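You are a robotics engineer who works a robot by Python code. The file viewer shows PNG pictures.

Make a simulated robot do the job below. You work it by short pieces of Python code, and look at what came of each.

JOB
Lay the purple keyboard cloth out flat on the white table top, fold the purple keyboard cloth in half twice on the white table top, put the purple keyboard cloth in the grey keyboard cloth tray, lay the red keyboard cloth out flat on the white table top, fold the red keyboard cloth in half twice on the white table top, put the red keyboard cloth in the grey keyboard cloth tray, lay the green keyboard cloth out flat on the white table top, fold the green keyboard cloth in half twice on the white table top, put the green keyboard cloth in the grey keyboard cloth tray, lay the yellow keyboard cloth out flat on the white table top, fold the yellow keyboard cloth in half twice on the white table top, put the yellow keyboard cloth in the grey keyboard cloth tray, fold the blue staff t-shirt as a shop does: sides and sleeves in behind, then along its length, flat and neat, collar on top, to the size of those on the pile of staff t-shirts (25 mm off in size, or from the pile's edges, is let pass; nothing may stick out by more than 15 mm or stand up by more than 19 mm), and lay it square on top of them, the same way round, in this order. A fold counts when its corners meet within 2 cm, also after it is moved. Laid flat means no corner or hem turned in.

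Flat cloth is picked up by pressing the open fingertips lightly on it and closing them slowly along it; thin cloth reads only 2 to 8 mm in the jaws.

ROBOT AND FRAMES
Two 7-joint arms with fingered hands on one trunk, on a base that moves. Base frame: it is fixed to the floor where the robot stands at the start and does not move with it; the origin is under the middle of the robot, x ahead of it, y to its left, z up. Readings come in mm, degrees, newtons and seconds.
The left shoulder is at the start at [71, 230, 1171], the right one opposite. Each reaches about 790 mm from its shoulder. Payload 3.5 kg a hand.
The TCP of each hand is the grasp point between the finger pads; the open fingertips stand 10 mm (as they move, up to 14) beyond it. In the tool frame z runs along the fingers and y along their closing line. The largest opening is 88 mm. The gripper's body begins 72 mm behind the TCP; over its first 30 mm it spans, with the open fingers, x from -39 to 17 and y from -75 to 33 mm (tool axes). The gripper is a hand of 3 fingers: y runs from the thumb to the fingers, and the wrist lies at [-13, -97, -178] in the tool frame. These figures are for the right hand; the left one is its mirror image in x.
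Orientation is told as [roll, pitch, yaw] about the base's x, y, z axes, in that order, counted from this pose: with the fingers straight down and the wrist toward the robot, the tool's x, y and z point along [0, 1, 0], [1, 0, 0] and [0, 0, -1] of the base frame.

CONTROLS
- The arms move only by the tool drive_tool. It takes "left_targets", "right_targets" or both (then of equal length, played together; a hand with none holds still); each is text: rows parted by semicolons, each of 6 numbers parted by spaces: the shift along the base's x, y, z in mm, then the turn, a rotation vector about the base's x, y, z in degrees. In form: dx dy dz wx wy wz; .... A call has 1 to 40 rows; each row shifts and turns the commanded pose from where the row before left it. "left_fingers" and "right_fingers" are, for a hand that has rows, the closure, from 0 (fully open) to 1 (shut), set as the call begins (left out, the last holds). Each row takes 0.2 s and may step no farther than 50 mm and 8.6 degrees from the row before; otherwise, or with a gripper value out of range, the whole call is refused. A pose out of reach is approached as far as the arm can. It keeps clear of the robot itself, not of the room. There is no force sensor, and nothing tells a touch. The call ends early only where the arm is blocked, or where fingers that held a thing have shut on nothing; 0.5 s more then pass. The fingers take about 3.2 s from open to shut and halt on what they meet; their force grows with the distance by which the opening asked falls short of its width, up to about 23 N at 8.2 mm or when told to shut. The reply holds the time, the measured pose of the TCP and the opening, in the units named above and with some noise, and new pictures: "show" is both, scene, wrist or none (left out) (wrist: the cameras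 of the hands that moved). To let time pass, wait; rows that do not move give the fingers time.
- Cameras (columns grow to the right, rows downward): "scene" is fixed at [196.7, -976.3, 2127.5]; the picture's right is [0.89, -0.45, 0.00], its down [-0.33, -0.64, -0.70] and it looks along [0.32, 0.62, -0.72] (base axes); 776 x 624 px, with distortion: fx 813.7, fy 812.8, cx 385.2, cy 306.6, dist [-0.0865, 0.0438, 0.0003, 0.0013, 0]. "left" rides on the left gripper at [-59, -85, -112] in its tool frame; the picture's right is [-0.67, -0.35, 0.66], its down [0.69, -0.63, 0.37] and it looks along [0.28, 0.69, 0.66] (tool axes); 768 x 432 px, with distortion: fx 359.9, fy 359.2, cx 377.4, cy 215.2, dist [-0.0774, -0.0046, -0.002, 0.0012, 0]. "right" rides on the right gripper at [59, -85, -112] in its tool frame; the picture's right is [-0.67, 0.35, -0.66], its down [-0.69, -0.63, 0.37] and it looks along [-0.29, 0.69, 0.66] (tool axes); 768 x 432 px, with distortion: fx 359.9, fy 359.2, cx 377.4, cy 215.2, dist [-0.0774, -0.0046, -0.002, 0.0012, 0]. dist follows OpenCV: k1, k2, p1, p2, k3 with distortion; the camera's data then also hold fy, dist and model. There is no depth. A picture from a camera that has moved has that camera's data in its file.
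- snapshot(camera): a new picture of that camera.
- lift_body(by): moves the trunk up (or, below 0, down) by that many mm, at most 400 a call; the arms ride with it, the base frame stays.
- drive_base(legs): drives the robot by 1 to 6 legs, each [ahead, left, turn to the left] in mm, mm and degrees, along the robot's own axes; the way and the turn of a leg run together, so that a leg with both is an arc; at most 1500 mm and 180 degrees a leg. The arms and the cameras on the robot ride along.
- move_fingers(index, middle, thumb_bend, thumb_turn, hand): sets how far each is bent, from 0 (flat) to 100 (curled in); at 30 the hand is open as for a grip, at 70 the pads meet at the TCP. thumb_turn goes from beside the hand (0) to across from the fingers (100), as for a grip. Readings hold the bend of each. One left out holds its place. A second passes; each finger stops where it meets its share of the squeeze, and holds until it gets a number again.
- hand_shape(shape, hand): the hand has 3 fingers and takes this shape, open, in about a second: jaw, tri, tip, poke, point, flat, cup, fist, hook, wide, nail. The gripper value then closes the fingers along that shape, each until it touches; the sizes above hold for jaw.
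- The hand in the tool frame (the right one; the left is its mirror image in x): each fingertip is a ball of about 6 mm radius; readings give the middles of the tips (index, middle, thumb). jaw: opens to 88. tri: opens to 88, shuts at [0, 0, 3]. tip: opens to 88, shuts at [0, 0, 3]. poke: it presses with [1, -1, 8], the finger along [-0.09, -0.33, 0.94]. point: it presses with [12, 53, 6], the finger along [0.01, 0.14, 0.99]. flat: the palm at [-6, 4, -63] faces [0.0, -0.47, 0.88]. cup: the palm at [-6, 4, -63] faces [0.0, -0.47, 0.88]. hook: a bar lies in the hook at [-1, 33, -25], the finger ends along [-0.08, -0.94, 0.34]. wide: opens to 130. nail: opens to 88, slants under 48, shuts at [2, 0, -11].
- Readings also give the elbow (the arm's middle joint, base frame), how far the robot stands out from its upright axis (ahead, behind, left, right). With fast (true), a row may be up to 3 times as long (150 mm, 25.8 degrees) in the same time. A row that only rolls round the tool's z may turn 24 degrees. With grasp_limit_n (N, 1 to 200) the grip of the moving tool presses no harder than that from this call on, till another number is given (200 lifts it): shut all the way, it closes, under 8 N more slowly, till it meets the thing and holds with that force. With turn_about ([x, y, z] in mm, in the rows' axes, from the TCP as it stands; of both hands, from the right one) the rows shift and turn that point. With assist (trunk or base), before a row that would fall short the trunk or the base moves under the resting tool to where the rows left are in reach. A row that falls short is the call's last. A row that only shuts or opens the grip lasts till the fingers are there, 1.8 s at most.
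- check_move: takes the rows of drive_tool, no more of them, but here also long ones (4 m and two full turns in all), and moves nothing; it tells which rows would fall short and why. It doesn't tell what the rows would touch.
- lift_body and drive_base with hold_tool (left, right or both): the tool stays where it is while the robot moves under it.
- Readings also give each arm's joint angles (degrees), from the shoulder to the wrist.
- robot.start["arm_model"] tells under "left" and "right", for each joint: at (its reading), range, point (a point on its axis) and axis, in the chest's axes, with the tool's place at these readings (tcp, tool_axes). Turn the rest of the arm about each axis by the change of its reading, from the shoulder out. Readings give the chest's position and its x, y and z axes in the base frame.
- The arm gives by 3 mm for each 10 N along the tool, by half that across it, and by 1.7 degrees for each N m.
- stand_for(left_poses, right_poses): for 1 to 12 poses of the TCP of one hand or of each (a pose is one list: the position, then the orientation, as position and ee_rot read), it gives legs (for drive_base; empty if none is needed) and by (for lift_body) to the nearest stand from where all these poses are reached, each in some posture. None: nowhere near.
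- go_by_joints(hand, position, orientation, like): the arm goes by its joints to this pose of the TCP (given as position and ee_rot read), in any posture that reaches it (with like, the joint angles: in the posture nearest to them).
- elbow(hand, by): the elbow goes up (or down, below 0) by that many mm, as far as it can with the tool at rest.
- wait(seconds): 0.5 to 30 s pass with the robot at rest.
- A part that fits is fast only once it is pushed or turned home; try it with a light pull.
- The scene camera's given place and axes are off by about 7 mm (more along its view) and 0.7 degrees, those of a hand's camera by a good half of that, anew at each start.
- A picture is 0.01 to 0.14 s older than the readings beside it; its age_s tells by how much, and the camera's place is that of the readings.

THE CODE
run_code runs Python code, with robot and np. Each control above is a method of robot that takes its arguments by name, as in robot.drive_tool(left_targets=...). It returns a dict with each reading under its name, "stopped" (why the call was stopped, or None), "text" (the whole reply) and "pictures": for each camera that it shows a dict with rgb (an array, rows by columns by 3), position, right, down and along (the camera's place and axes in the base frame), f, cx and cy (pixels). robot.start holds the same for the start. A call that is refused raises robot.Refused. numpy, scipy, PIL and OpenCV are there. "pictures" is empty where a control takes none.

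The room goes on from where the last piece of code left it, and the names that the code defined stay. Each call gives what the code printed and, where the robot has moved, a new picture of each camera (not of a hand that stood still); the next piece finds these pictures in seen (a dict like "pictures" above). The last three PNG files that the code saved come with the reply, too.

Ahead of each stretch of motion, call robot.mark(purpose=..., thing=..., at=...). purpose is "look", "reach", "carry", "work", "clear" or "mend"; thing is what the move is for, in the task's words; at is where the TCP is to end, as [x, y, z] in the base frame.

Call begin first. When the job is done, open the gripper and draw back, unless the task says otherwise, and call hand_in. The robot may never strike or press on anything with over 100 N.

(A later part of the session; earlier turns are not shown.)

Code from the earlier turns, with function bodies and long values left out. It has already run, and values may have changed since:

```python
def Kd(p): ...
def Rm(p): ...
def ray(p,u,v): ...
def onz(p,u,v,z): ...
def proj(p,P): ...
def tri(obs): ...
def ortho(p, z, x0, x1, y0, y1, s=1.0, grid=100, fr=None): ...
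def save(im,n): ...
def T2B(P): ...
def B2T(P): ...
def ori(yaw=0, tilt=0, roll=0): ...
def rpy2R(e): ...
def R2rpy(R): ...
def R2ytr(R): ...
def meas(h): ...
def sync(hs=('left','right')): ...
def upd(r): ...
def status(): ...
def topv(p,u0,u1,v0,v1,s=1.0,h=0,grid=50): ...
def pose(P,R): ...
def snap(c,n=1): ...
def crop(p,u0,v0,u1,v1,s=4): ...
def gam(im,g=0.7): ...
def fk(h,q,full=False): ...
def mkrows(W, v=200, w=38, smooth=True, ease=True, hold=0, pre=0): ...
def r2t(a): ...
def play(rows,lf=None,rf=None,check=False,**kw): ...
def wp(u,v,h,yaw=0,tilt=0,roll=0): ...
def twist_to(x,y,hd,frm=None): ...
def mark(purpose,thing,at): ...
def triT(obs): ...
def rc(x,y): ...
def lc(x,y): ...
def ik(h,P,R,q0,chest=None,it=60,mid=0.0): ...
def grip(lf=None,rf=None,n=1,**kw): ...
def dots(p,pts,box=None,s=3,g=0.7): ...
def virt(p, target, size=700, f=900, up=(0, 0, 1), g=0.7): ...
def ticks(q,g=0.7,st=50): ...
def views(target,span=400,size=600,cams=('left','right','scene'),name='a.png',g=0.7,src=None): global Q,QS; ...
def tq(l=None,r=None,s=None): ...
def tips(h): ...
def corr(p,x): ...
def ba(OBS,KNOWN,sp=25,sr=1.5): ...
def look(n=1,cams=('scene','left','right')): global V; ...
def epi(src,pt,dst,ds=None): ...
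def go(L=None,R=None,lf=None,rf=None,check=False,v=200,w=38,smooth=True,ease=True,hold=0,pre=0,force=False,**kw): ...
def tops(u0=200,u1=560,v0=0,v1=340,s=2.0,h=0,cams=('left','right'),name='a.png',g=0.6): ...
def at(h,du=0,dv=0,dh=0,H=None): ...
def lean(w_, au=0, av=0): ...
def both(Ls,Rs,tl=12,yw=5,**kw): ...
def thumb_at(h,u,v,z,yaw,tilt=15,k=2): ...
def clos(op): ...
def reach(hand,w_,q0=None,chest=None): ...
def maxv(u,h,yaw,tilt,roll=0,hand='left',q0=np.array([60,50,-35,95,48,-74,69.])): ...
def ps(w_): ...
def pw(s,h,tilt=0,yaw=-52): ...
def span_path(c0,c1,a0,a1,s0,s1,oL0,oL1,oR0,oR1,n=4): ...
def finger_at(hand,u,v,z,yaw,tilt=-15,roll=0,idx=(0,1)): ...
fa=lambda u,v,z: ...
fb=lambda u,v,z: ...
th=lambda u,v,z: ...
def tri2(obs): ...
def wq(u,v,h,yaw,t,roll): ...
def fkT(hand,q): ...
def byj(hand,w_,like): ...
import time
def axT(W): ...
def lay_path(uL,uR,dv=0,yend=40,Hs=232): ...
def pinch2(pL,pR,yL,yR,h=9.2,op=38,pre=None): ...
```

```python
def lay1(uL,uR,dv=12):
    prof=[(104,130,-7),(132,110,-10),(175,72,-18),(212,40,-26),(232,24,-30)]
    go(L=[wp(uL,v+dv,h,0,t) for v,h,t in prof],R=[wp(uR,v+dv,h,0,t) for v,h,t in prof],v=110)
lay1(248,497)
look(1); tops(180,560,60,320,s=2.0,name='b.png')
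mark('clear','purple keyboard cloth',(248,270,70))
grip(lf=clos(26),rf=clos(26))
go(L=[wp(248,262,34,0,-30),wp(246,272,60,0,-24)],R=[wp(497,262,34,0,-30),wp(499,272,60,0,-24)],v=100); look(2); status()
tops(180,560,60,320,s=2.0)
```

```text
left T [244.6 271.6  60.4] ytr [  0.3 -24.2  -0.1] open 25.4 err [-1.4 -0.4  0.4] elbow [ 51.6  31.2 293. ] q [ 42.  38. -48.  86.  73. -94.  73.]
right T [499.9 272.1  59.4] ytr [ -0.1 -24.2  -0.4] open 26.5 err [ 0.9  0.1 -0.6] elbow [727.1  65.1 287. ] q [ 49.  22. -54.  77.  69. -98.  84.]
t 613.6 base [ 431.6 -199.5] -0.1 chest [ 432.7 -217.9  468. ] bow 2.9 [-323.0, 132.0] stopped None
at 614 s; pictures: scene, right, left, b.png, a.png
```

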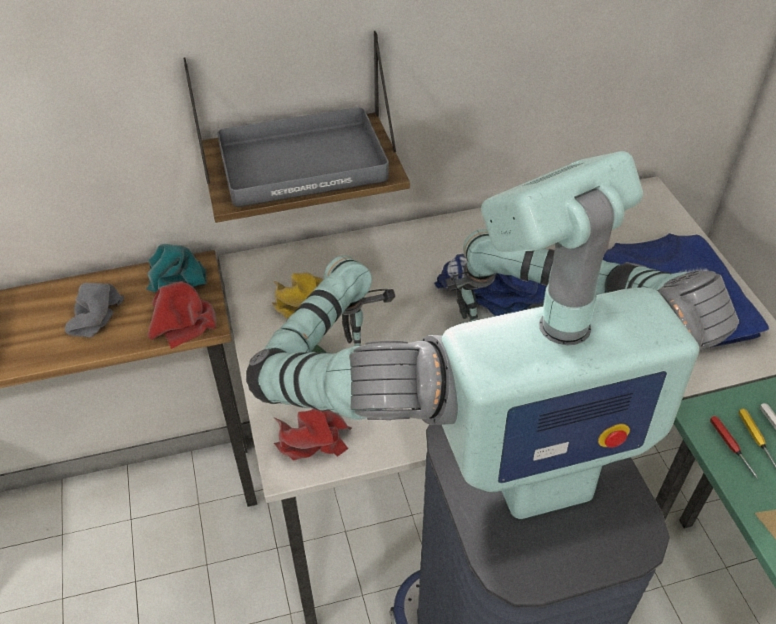

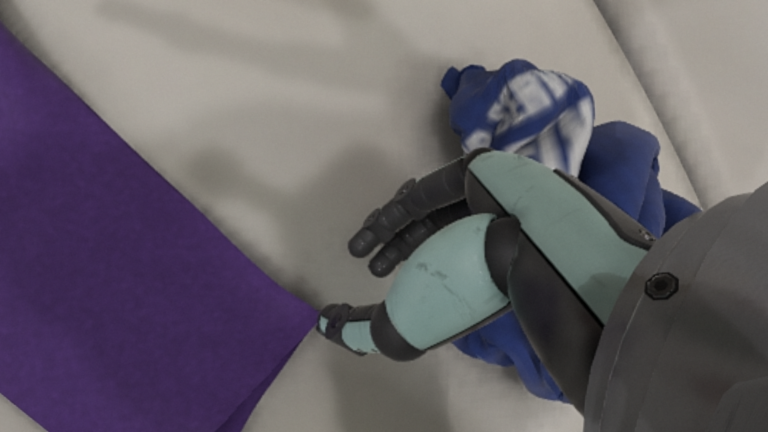

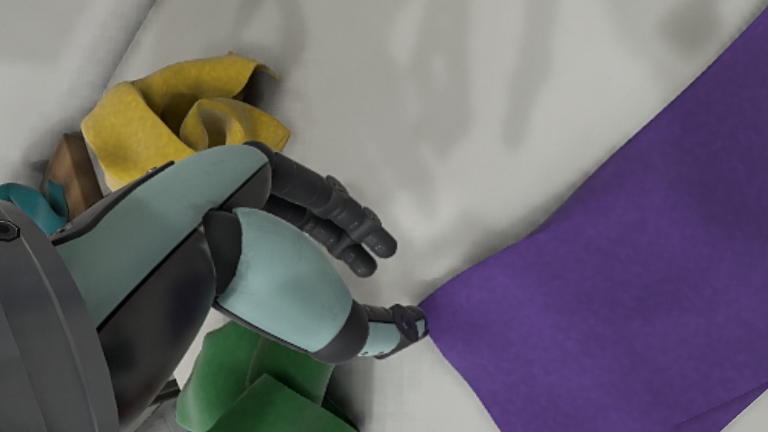

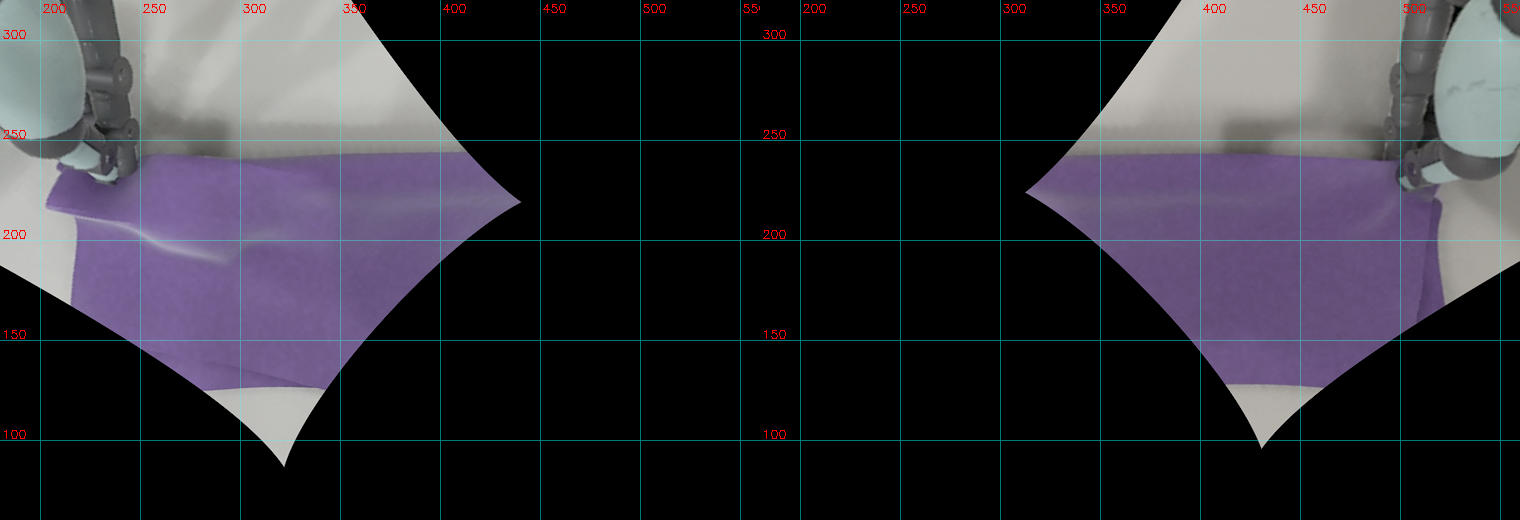

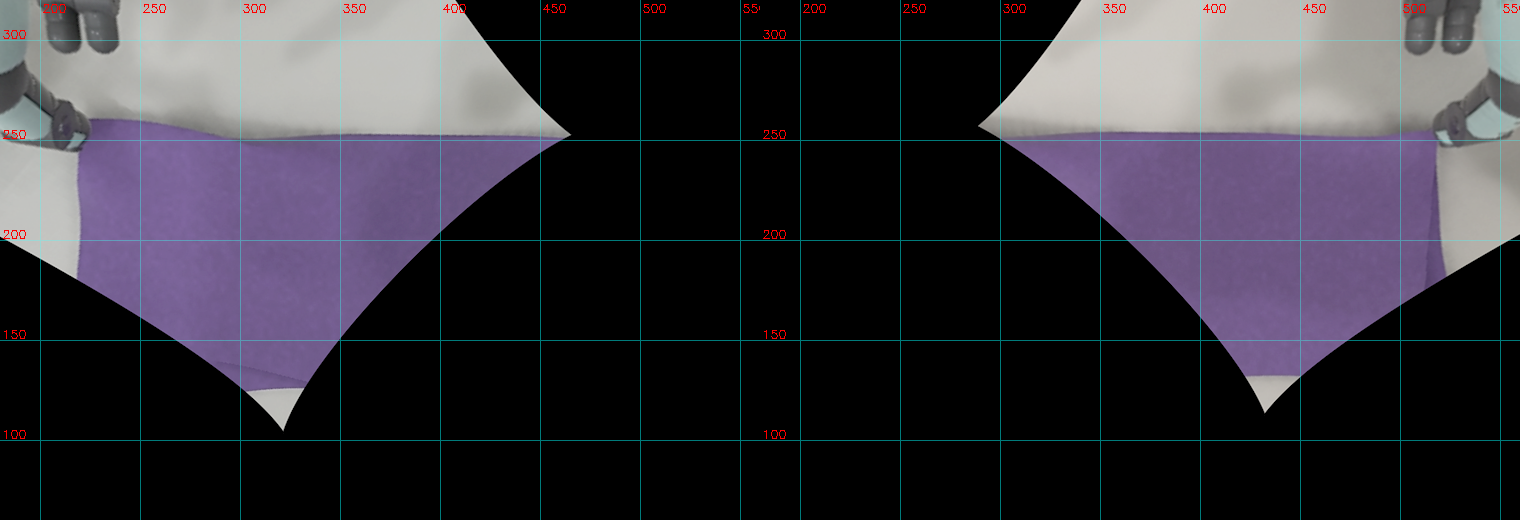

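```python
mark('reach','second fold of the purple keyboard cloth',(235,190,140))
go(L=[wp(235,190,140,-55,5)],R=[wp(510,190,140,55,5)],lf=clos(44),rf=clos(44),w=42); look(3); status()
tops(190,550,90,290,s=2.5,h=3)
```

```text
left T [234.5 190.1 140.7] ytr [-54.5   5.2  -0.1] open 43.1 err [-0.5  0.1  0.7] elbow [-59.7 -75.9 335. ] q [ 22.  63. -37. 119.  80. -54.   6.]
right T [510.2 190.6 140. ] ytr [55.   5.  -0.2] open 42.9 err [0.2 0.6 0. ] elbow [861.2  -5.  301. ] q [ 36.  47. -52. 119.  63. -63.  31.]
t 615.9 base [ 431.6 -199.5] -0.1 chest [ 432.7 -218.7  468. ] bow 2.8 [-323.0, 132.0] stopped None
at 616 s; pictures: scene, right, left, a.png
```

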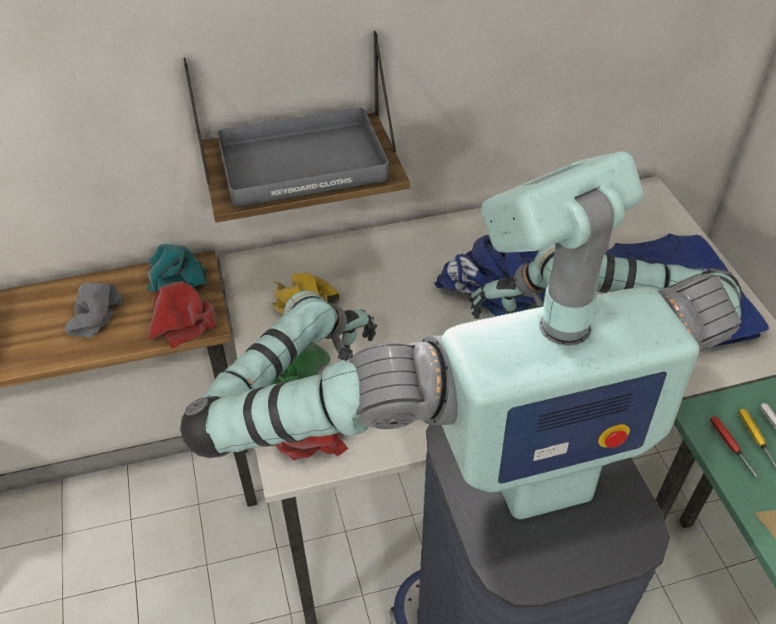

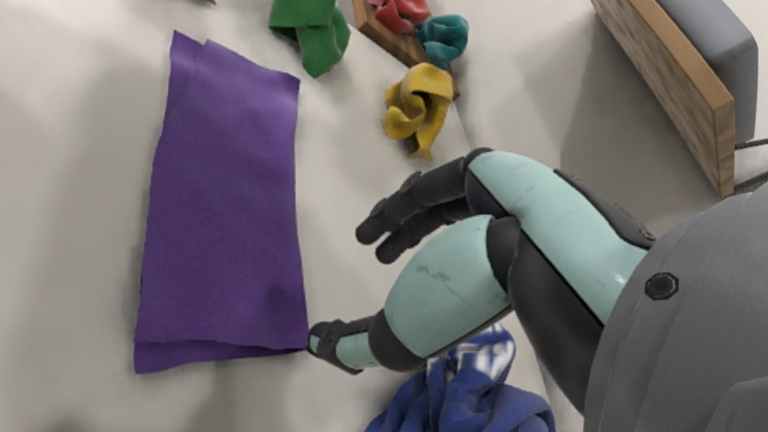

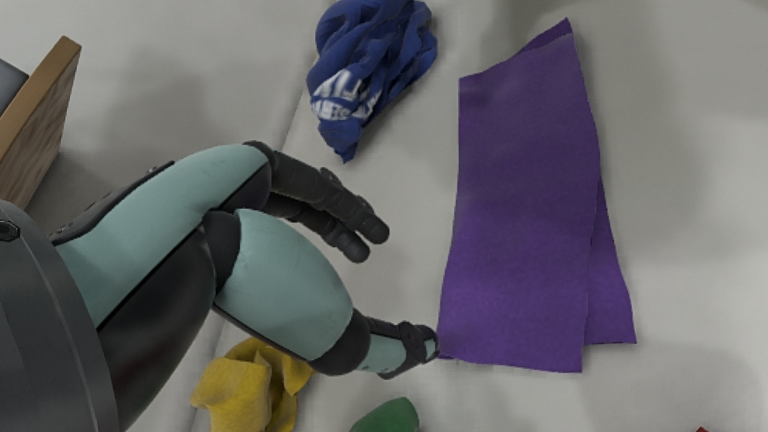

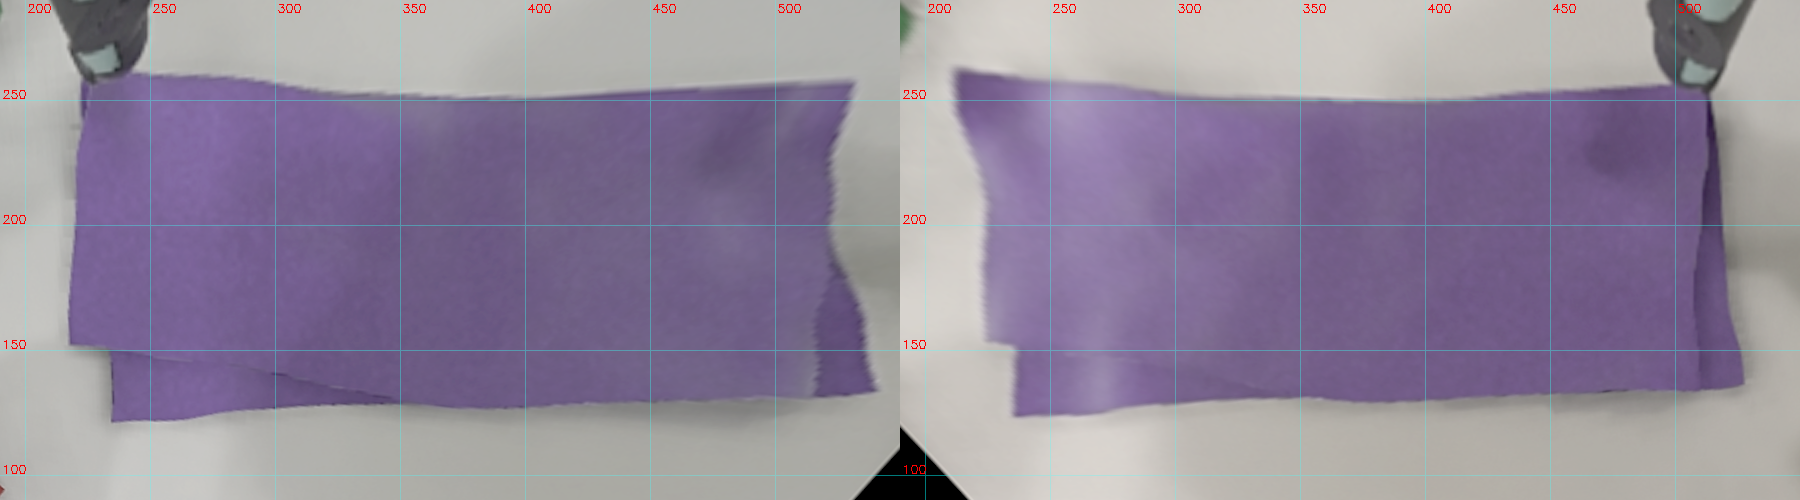

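```python
mark('mend','first fold of the purple keyboard cloth',(212,166,12))
go(L=[wp(215,170,60,-85,-12)],lf=clos(16),w=42); grip(lf=clos(16))
P=lambda u,v,z: finger_at('left',u,v,z,-90)
go(L=[P(224,168,20),P(224,168,7.5)],v=80)
go(L=[P(225,155,7.5),P(230,140,7.8)],v=40); look(3); status()
tops(190,550,90,290,s=2.5,h=3)
```

```text
left T [216.8 137.1  14.8] ytr [-89.7 -15.    0. ] open 14.4 err [-0.6 -0.7  0.3] elbow [-25.5 -44.1 304. ] q [ 28.  54. -55. 103.  88. -69. -27.]
right T [510.3 190.3 140.2] ytr [54.9  5.  -0.2] open 42.9 err [0.3 0.3 0.2] elbow [861.  -4. 301.] q [ 36.  47. -52. 119.  63. -64.  31.]
t 620.7 base [ 431.6 -199.5] -0.1 chest [ 432.9 -219.   468. ] bow 2.8 [-323.0, 132.0] stopped None
at 621 s; pictures: scene, left, a.png
```

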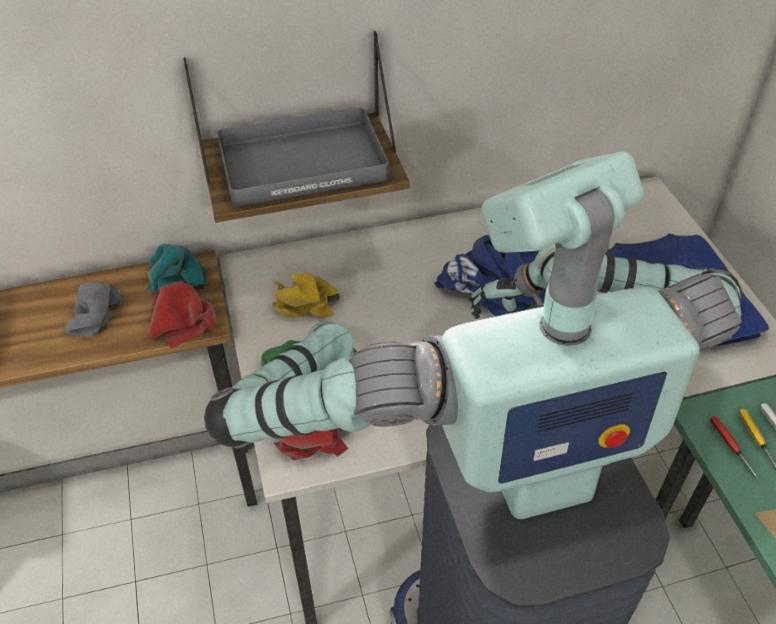

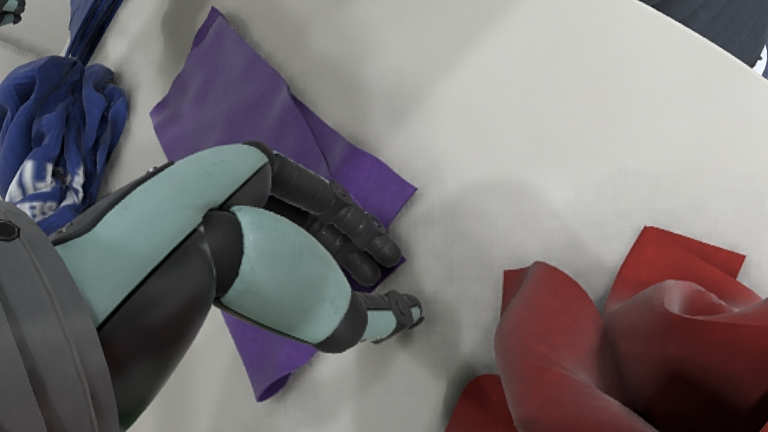

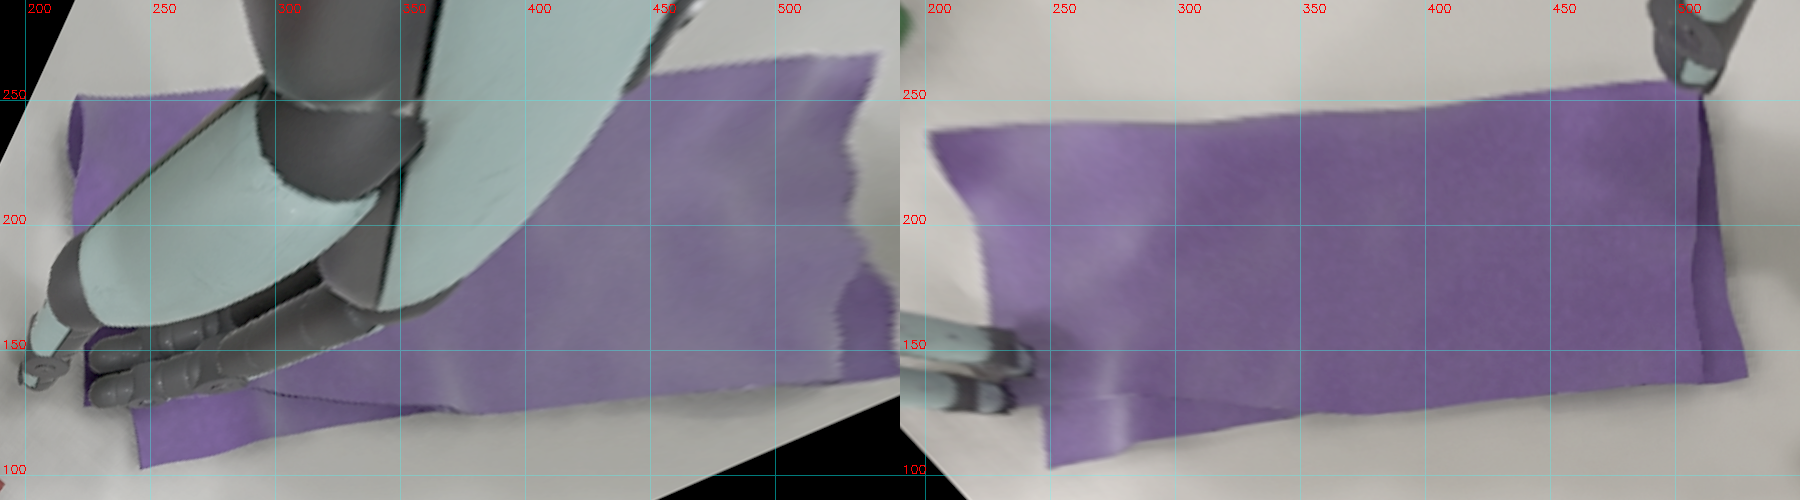

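```python
PL=lambda u,v,z: finger_at('left',u,v,z,-90,tilt=22,idx=(2,))
PR=lambda u,v,z: finger_at('right',u,v,z,90,tilt=-12)
go(L=[at('left',0,0,20),PL(256,113,28)],R=[wp(520,170,90,75,0),PR(494,154,30)],rf=clos(30),w=42)
grip(rf=clos(30))
go(L=[PL(256,113,6.5)],R=[PR(494,154,10.5)],v=60)
look(2); tops(190,550,90,290,s=2.5,h=3,name='b.png')
go(R=[PR(512,154,10.5)],v=30); look(3); status()
tops(190,550,90,290,s=2.5,h=3)
```

```text
left T [268.6 113.1  15.8] ytr [-89.8  22.   -0.3] open 16.3 err [-0.  -0.5  1.7] elbow [ -11.8 -109.7  256. ] q [ 12.  47. -39.  92. 125. -62. -74.]
right T [532.6 151.4  18.1] ytr [ 89.8 -12.3  -0.3] open 29.4 err [ 0.8 -0.4 -0.2] elbow [827.4  24.7 298. ] q [ 43.  42. -69.  99.  82. -64. -13.]
t 625.4 base [ 431.6 -199.5] -0.1 chest [ 433.2 -219.8  468.4] bow 2.8 [-323.0, 132.0] stopped None
at 625 s; pictures: scene, right, left, b.png, a.png
```

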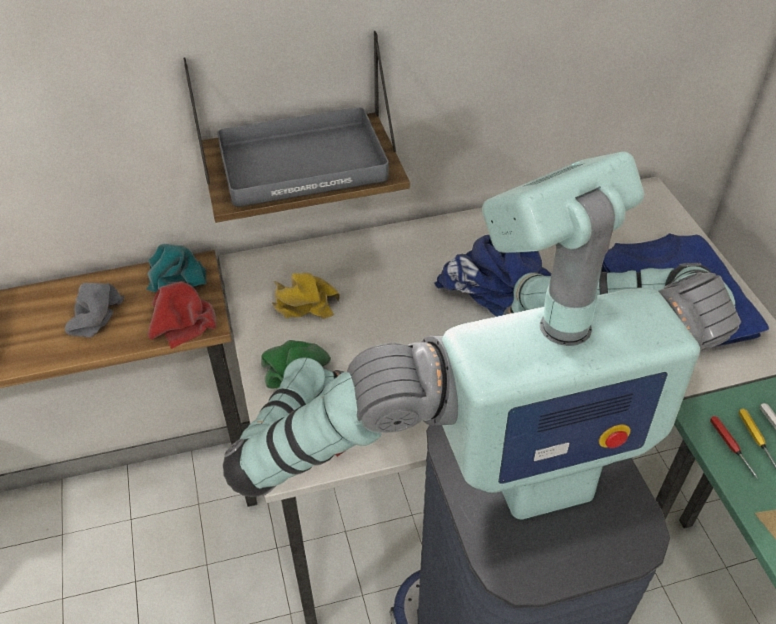

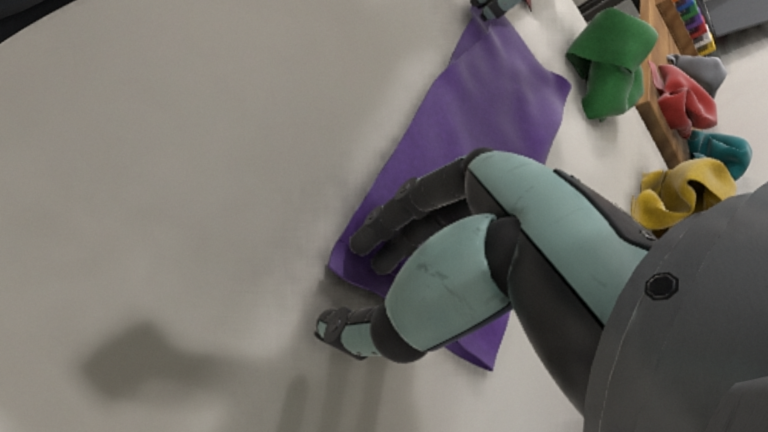

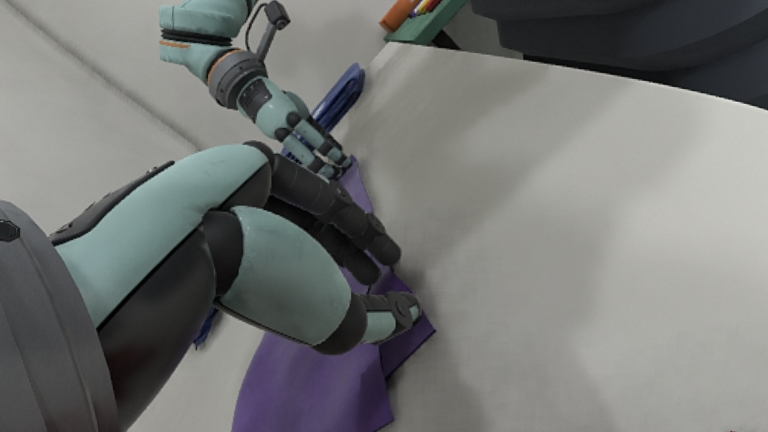

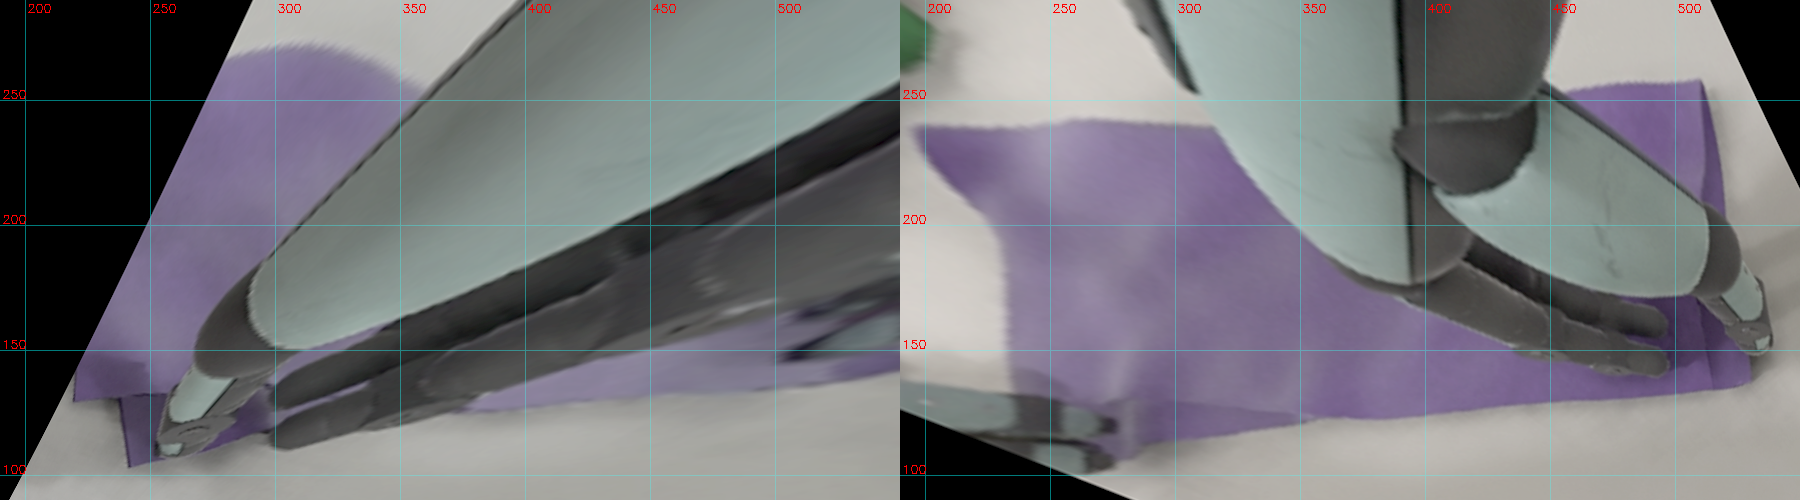

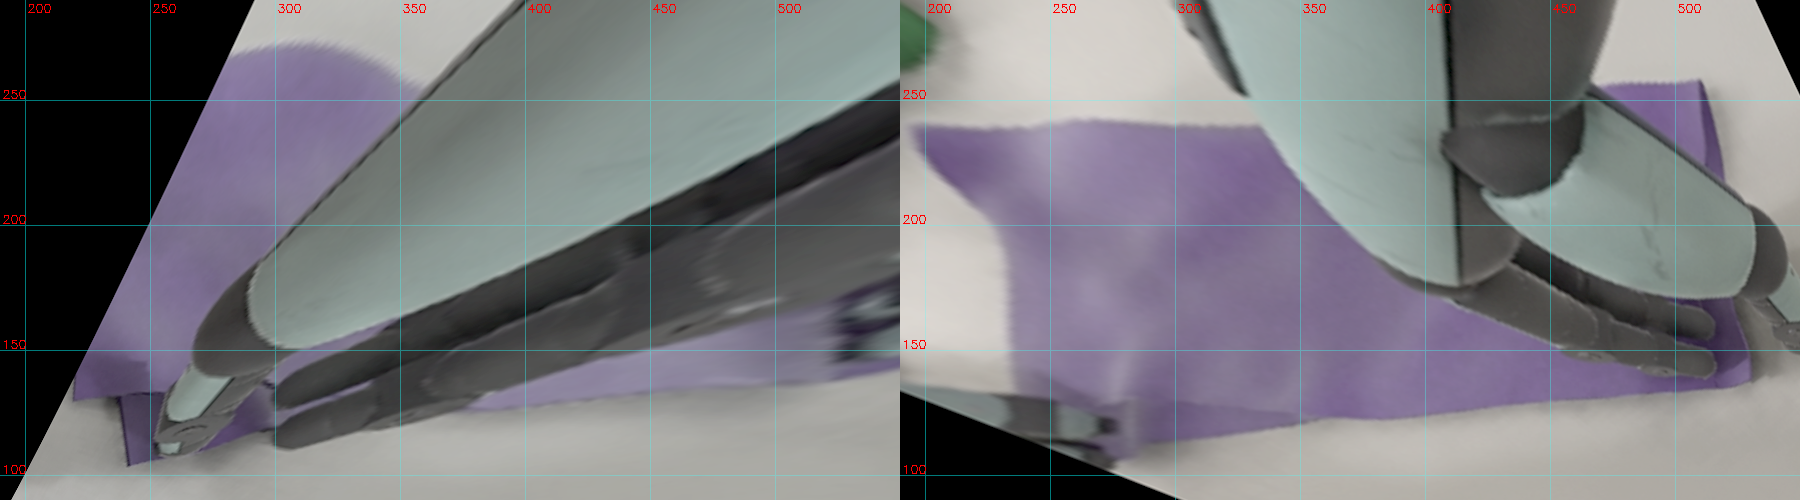

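```python
go(R=[PR(503,154,17),PR(494,154,14),PR(494,154,8.3)],v=50); status()
go(R=[PR(512,154,8.3)],v=30); look(3); status()
tops(190,550,90,290,s=2.5,h=3)
```

```text
left T [268.5 113.1  16.1] ytr [-89.8  22.   -0.2] open 17.3 err [-0.1 -0.5  2. ] elbow [ -12.8 -109.9  256. ] q [ 12.  47. -39.  92. 125. -62. -74.]
right T [514.5 151.2  16.6] ytr [ 89.8 -12.2  -0.3] open 29.3 err [ 0.6 -0.7  0.5] elbow [814.   30.1 293. ] q [ 44.  39. -70.  97.  81. -64. -11.]
t 626.7 base [ 431.6 -199.5] -0.1 chest [ 433.2 -219.8  468.4] bow 2.8 [-323.0, 132.0] stopped None
left T [268.1 113.2  16.8] ytr [-89.8  22.   -0.2] open 14.4 err [-0.6 -0.4  2.7] elbow [ -12.8 -109.9  257. ] q [ 12.  47. -39.  92. 125. -62. -74.]
right T [531.8 151.3  16.5] ytr [ 89.8 -12.2  -0.2] open 29.7 err [-0.  -0.5  0.4] elbow [826.4  24.5 298. ] q [ 43.  41. -70.  98.  82. -63. -13.]
t 628.0 base [ 431.6 -199.5] -0.1 chest [ 433.  -219.9  468.4] bow 2.8 [-323.0, 132.0] stopped None
at 628 s; pictures: scene, a.png
```

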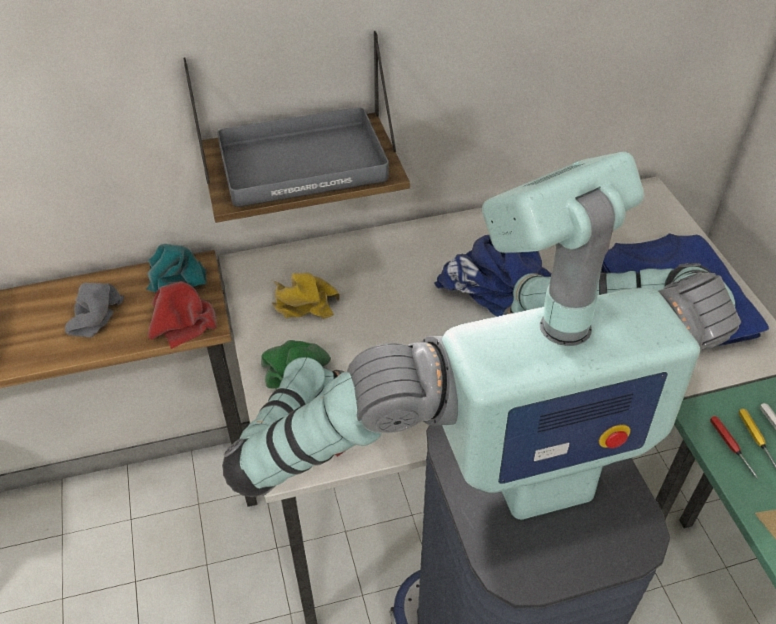

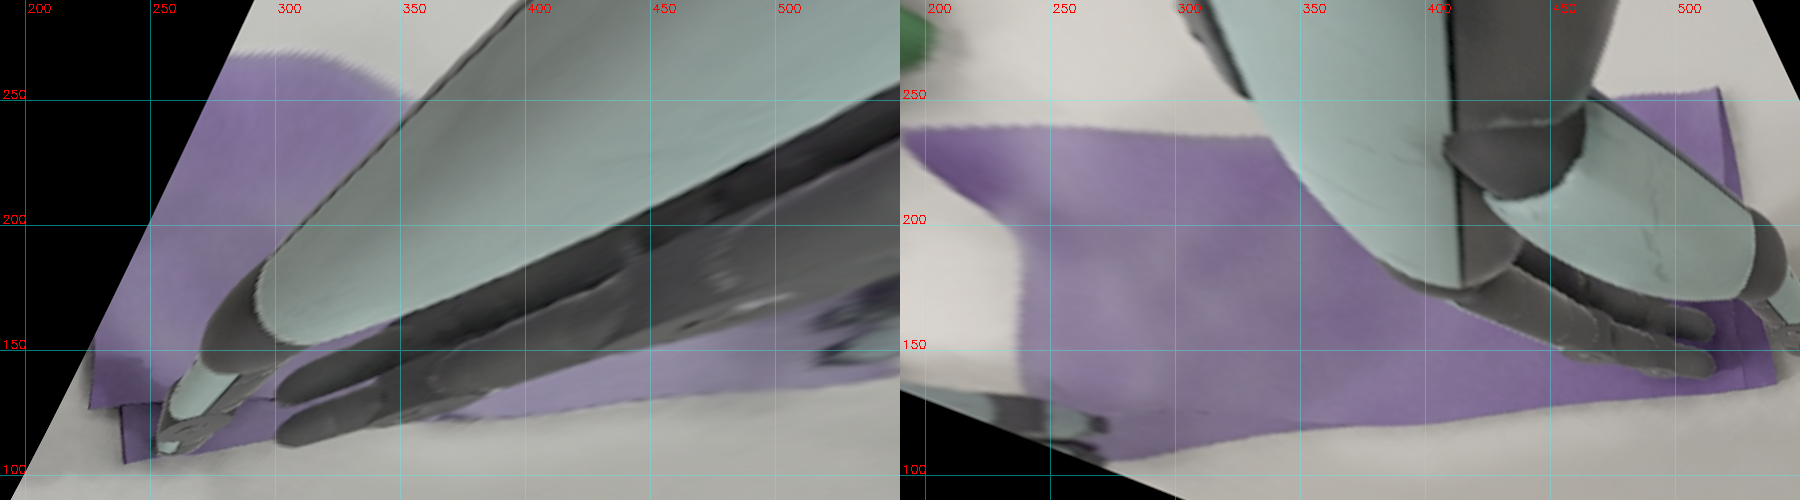

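```python
go(R=[PR(507,154,15),PR(498,154,13),PR(498,154,8.3)],v=50)
go(R=[PR(520,154,8.3)],v=30); look(3); status()
tops(190,550,90,290,s=2.5,h=3)
```

```text
left T [268.3 113.3  16. ] ytr [-89.8  22.   -0.2] open 18.6 err [-0.4 -0.3  1.9] elbow [ -12.8 -109.9  256. ] q [ 12.  47. -39.  92. 125. -62. -74.]
right T [540.3 151.3  16.6] ytr [ 89.8 -12.2  -0.2] open 29.9 err [ 0.5 -0.6  0.5] elbow [833.1  21.8 300. ] q [ 42.  43. -69.  99.  83. -63. -14.]
t 630.6 base [ 431.6 -199.5] -0.1 chest [ 433.1 -219.7  468.4] bow 2.8 [-323.0, 132.0] stopped None
at 631 s; pictures: scene, right, left, a.png
```

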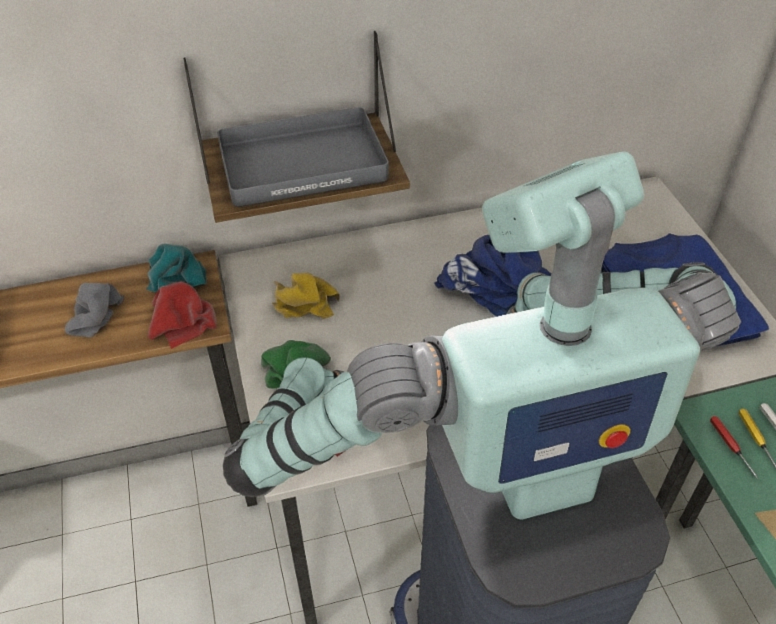

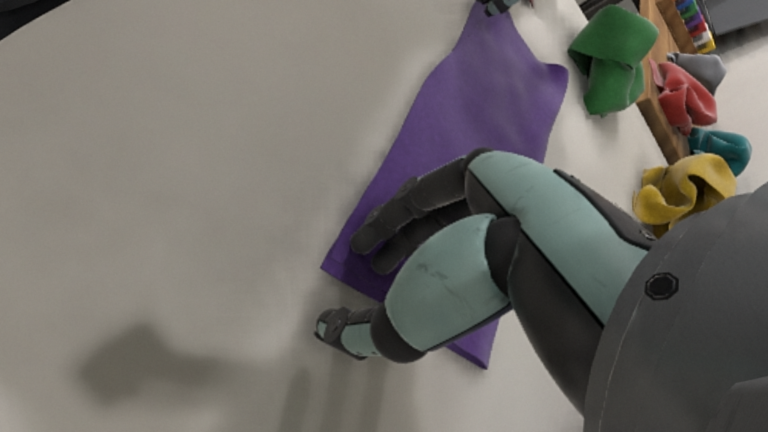

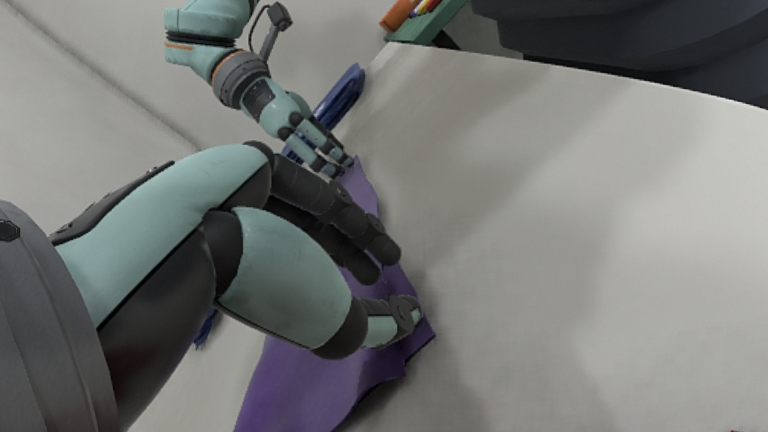

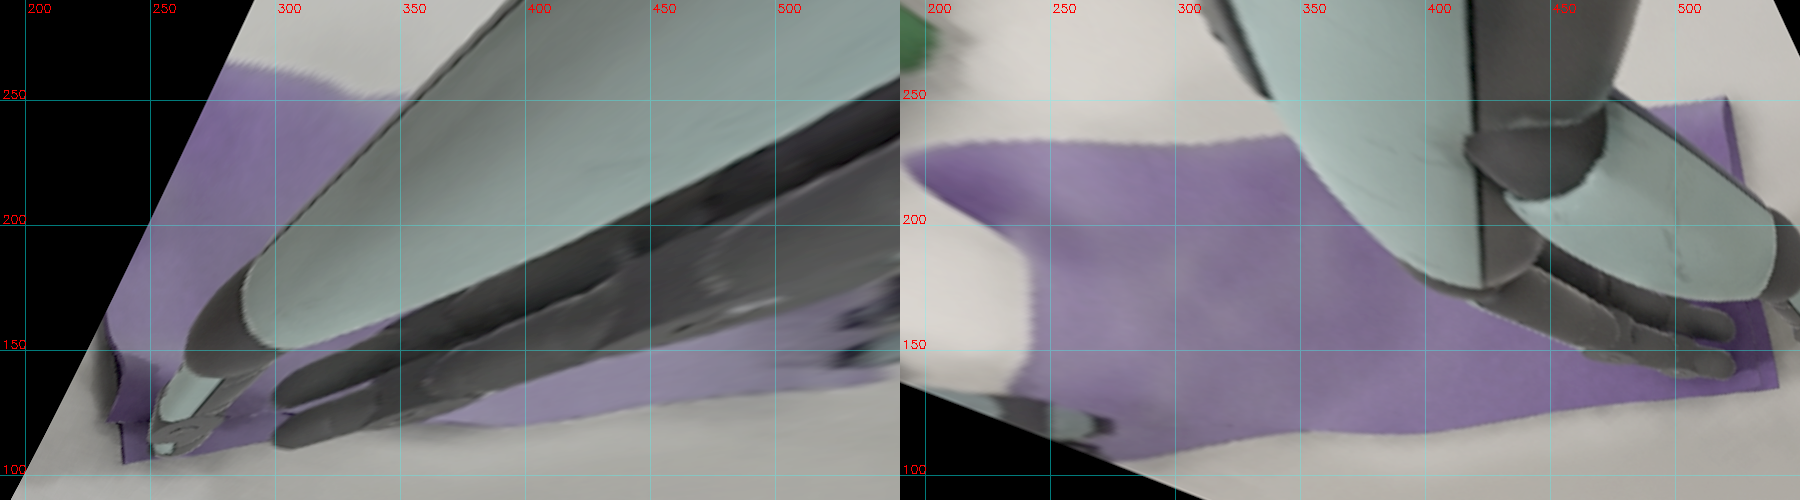

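```python
go(R=[PR(512,154,15),PR(503,154,13),PR(503,154,8.3)],v=50)
go(R=[PR(523,153,8.3)],v=30)
go(L=[at('left',0,-2,25),wp(245,180,135,-60,5)],R=[at('right',0,0,25),wp(520,180,135,60,5)],lf=clos(44),rf=clos(44),w=42); look(3); status()
tops(200,560,80,280,s=2.5,h=3)
```

```text
left T [244.5 180.4 135.6] ytr [-59.8   5.    0.1] open 44.2 err [-0.5  0.4  0.6] elbow [-60.4 -67.8 342. ] q [ 24.  64. -41. 119.  83. -52.   0.]
right T [520.8 180.2 135.8] ytr [60.1  4.8  0.1] open 42.8 err [0.8 0.2 0.8] elbow [876.3  -3.9 320. ] q [ 38.  52. -55. 119.  67. -57.  23.]
t 635.1 base [ 431.6 -199.5] -0.1 chest [ 432.8 -219.   468.3] bow 2.8 [-323.0, 132.0] stopped None
at 635 s; pictures: scene, right, left, a.png
```

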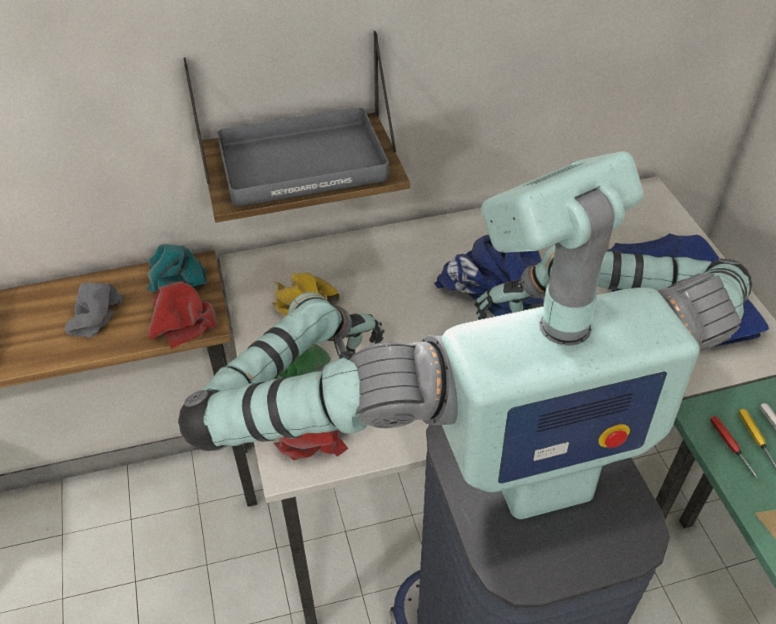

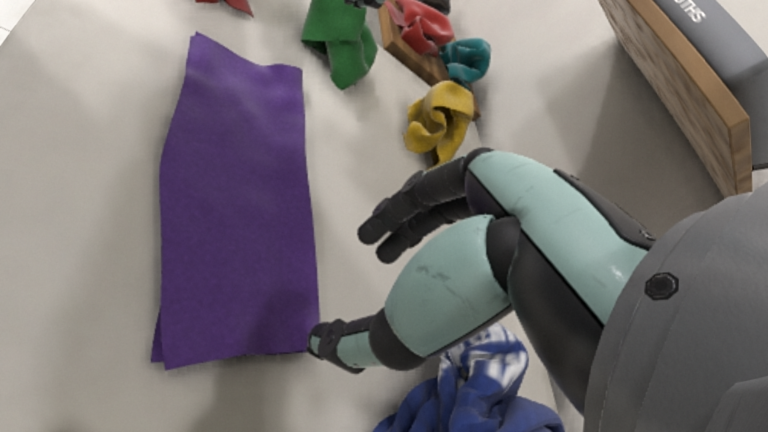

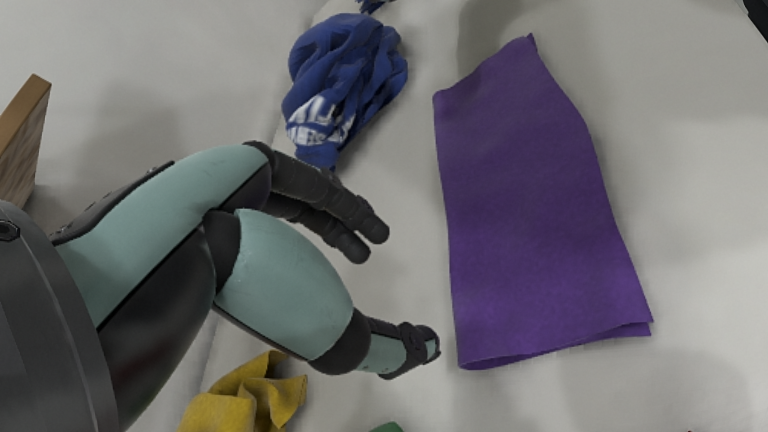

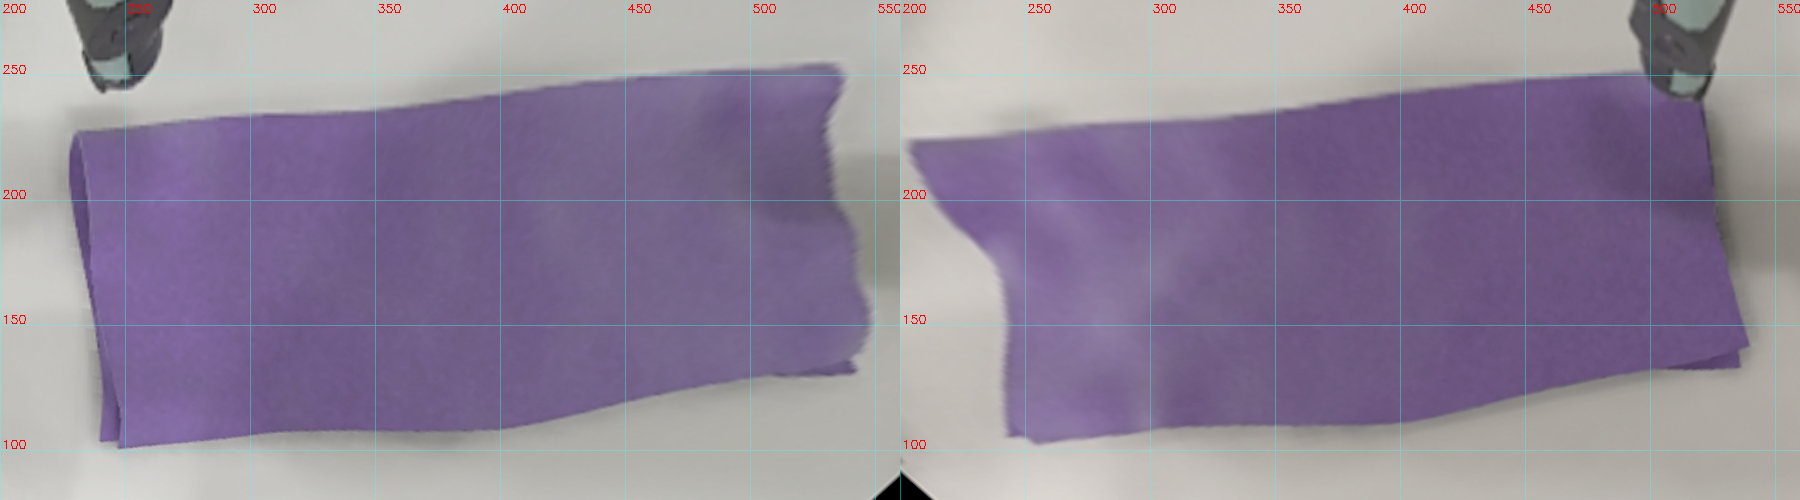

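```python
mark('work','second fold of the purple keyboard cloth',(387,143,10))
pL,pR=(387,143),(376.5,222.5)
L=[wp(330,150,85,-80,3),wp(*pL,40,-82.5,1.5),wp(*pL,20,-82.5,1.5),wp(*pL,10.0,-82.5,1.5)]
R=[wp(440,220,85,90,3),wp(*pR,40,97.5,1.5),wp(*pR,20,97.5,1.5),wp(*pR,10.0,97.5,1.5)]
if go(L=L,R=R,check=True):
    go(L=L,R=R,lf=clos(44),rf=clos(44),v=140); status()
    grip(lf=1.0,rf=1.0); look(2)
    tops(200,560,80,280,s=2.5,h=3,name='b.png')
    go(L=[wp(372,143,50,-85,0)],R=[wp(365,222.5,50,95,0)],v=80); look(2); status()
    views((372,170,30),330,size=700,cams=('left','right'))
```

```text
8 rows: every row is in reach
left T [387.  141.3  12. ] ytr [-82.3   1.5   0. ] open 44.5 err [-0.  -1.7  2. ] elbow [ 53.1 -19.6 248. ] q [ 30.  36. -59.  98.  76. -56. -16.]
right T [376.3 221.8  11.4] ytr [97.4  1.2 -0. ] open 43.2 err [-0.2 -0.7  1.4] elbow [679.6  67.4 280. ] q [ 52.  13. -65.  60. 101. -59. -44.]
t 637.4 base [ 431.6 -199.5] -0.1 chest [ 432.7 -219.8  467.5] bow 2.8 [-323.0, 132.0] stopped None
left T [371.6 142.4  50.3] ytr [-85.1  -0.1  -0. ] open 0.0 err [-0.4 -0.6  0.3] elbow [ 34.   -6.2 271. ] q [ 34.  41. -58. 105.  81. -61. -13.]
right T [365.6 222.   50.4] ytr [94.7 -0.3 -0.1] open 0.0 err [ 0.6 -0.5  0.4] elbow [690.1  80.8 298. ] q [ 55.  16. -67.  69.  97. -60. -30.]
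t 641.7 base [ 431.6 -199.5] -0.1 chest [ 432.6 -218.2  467.4] bow 2.9 [-323.0, 132.0] stopped None
at 642 s; pictures: scene, right, left, b.png, a.png
```

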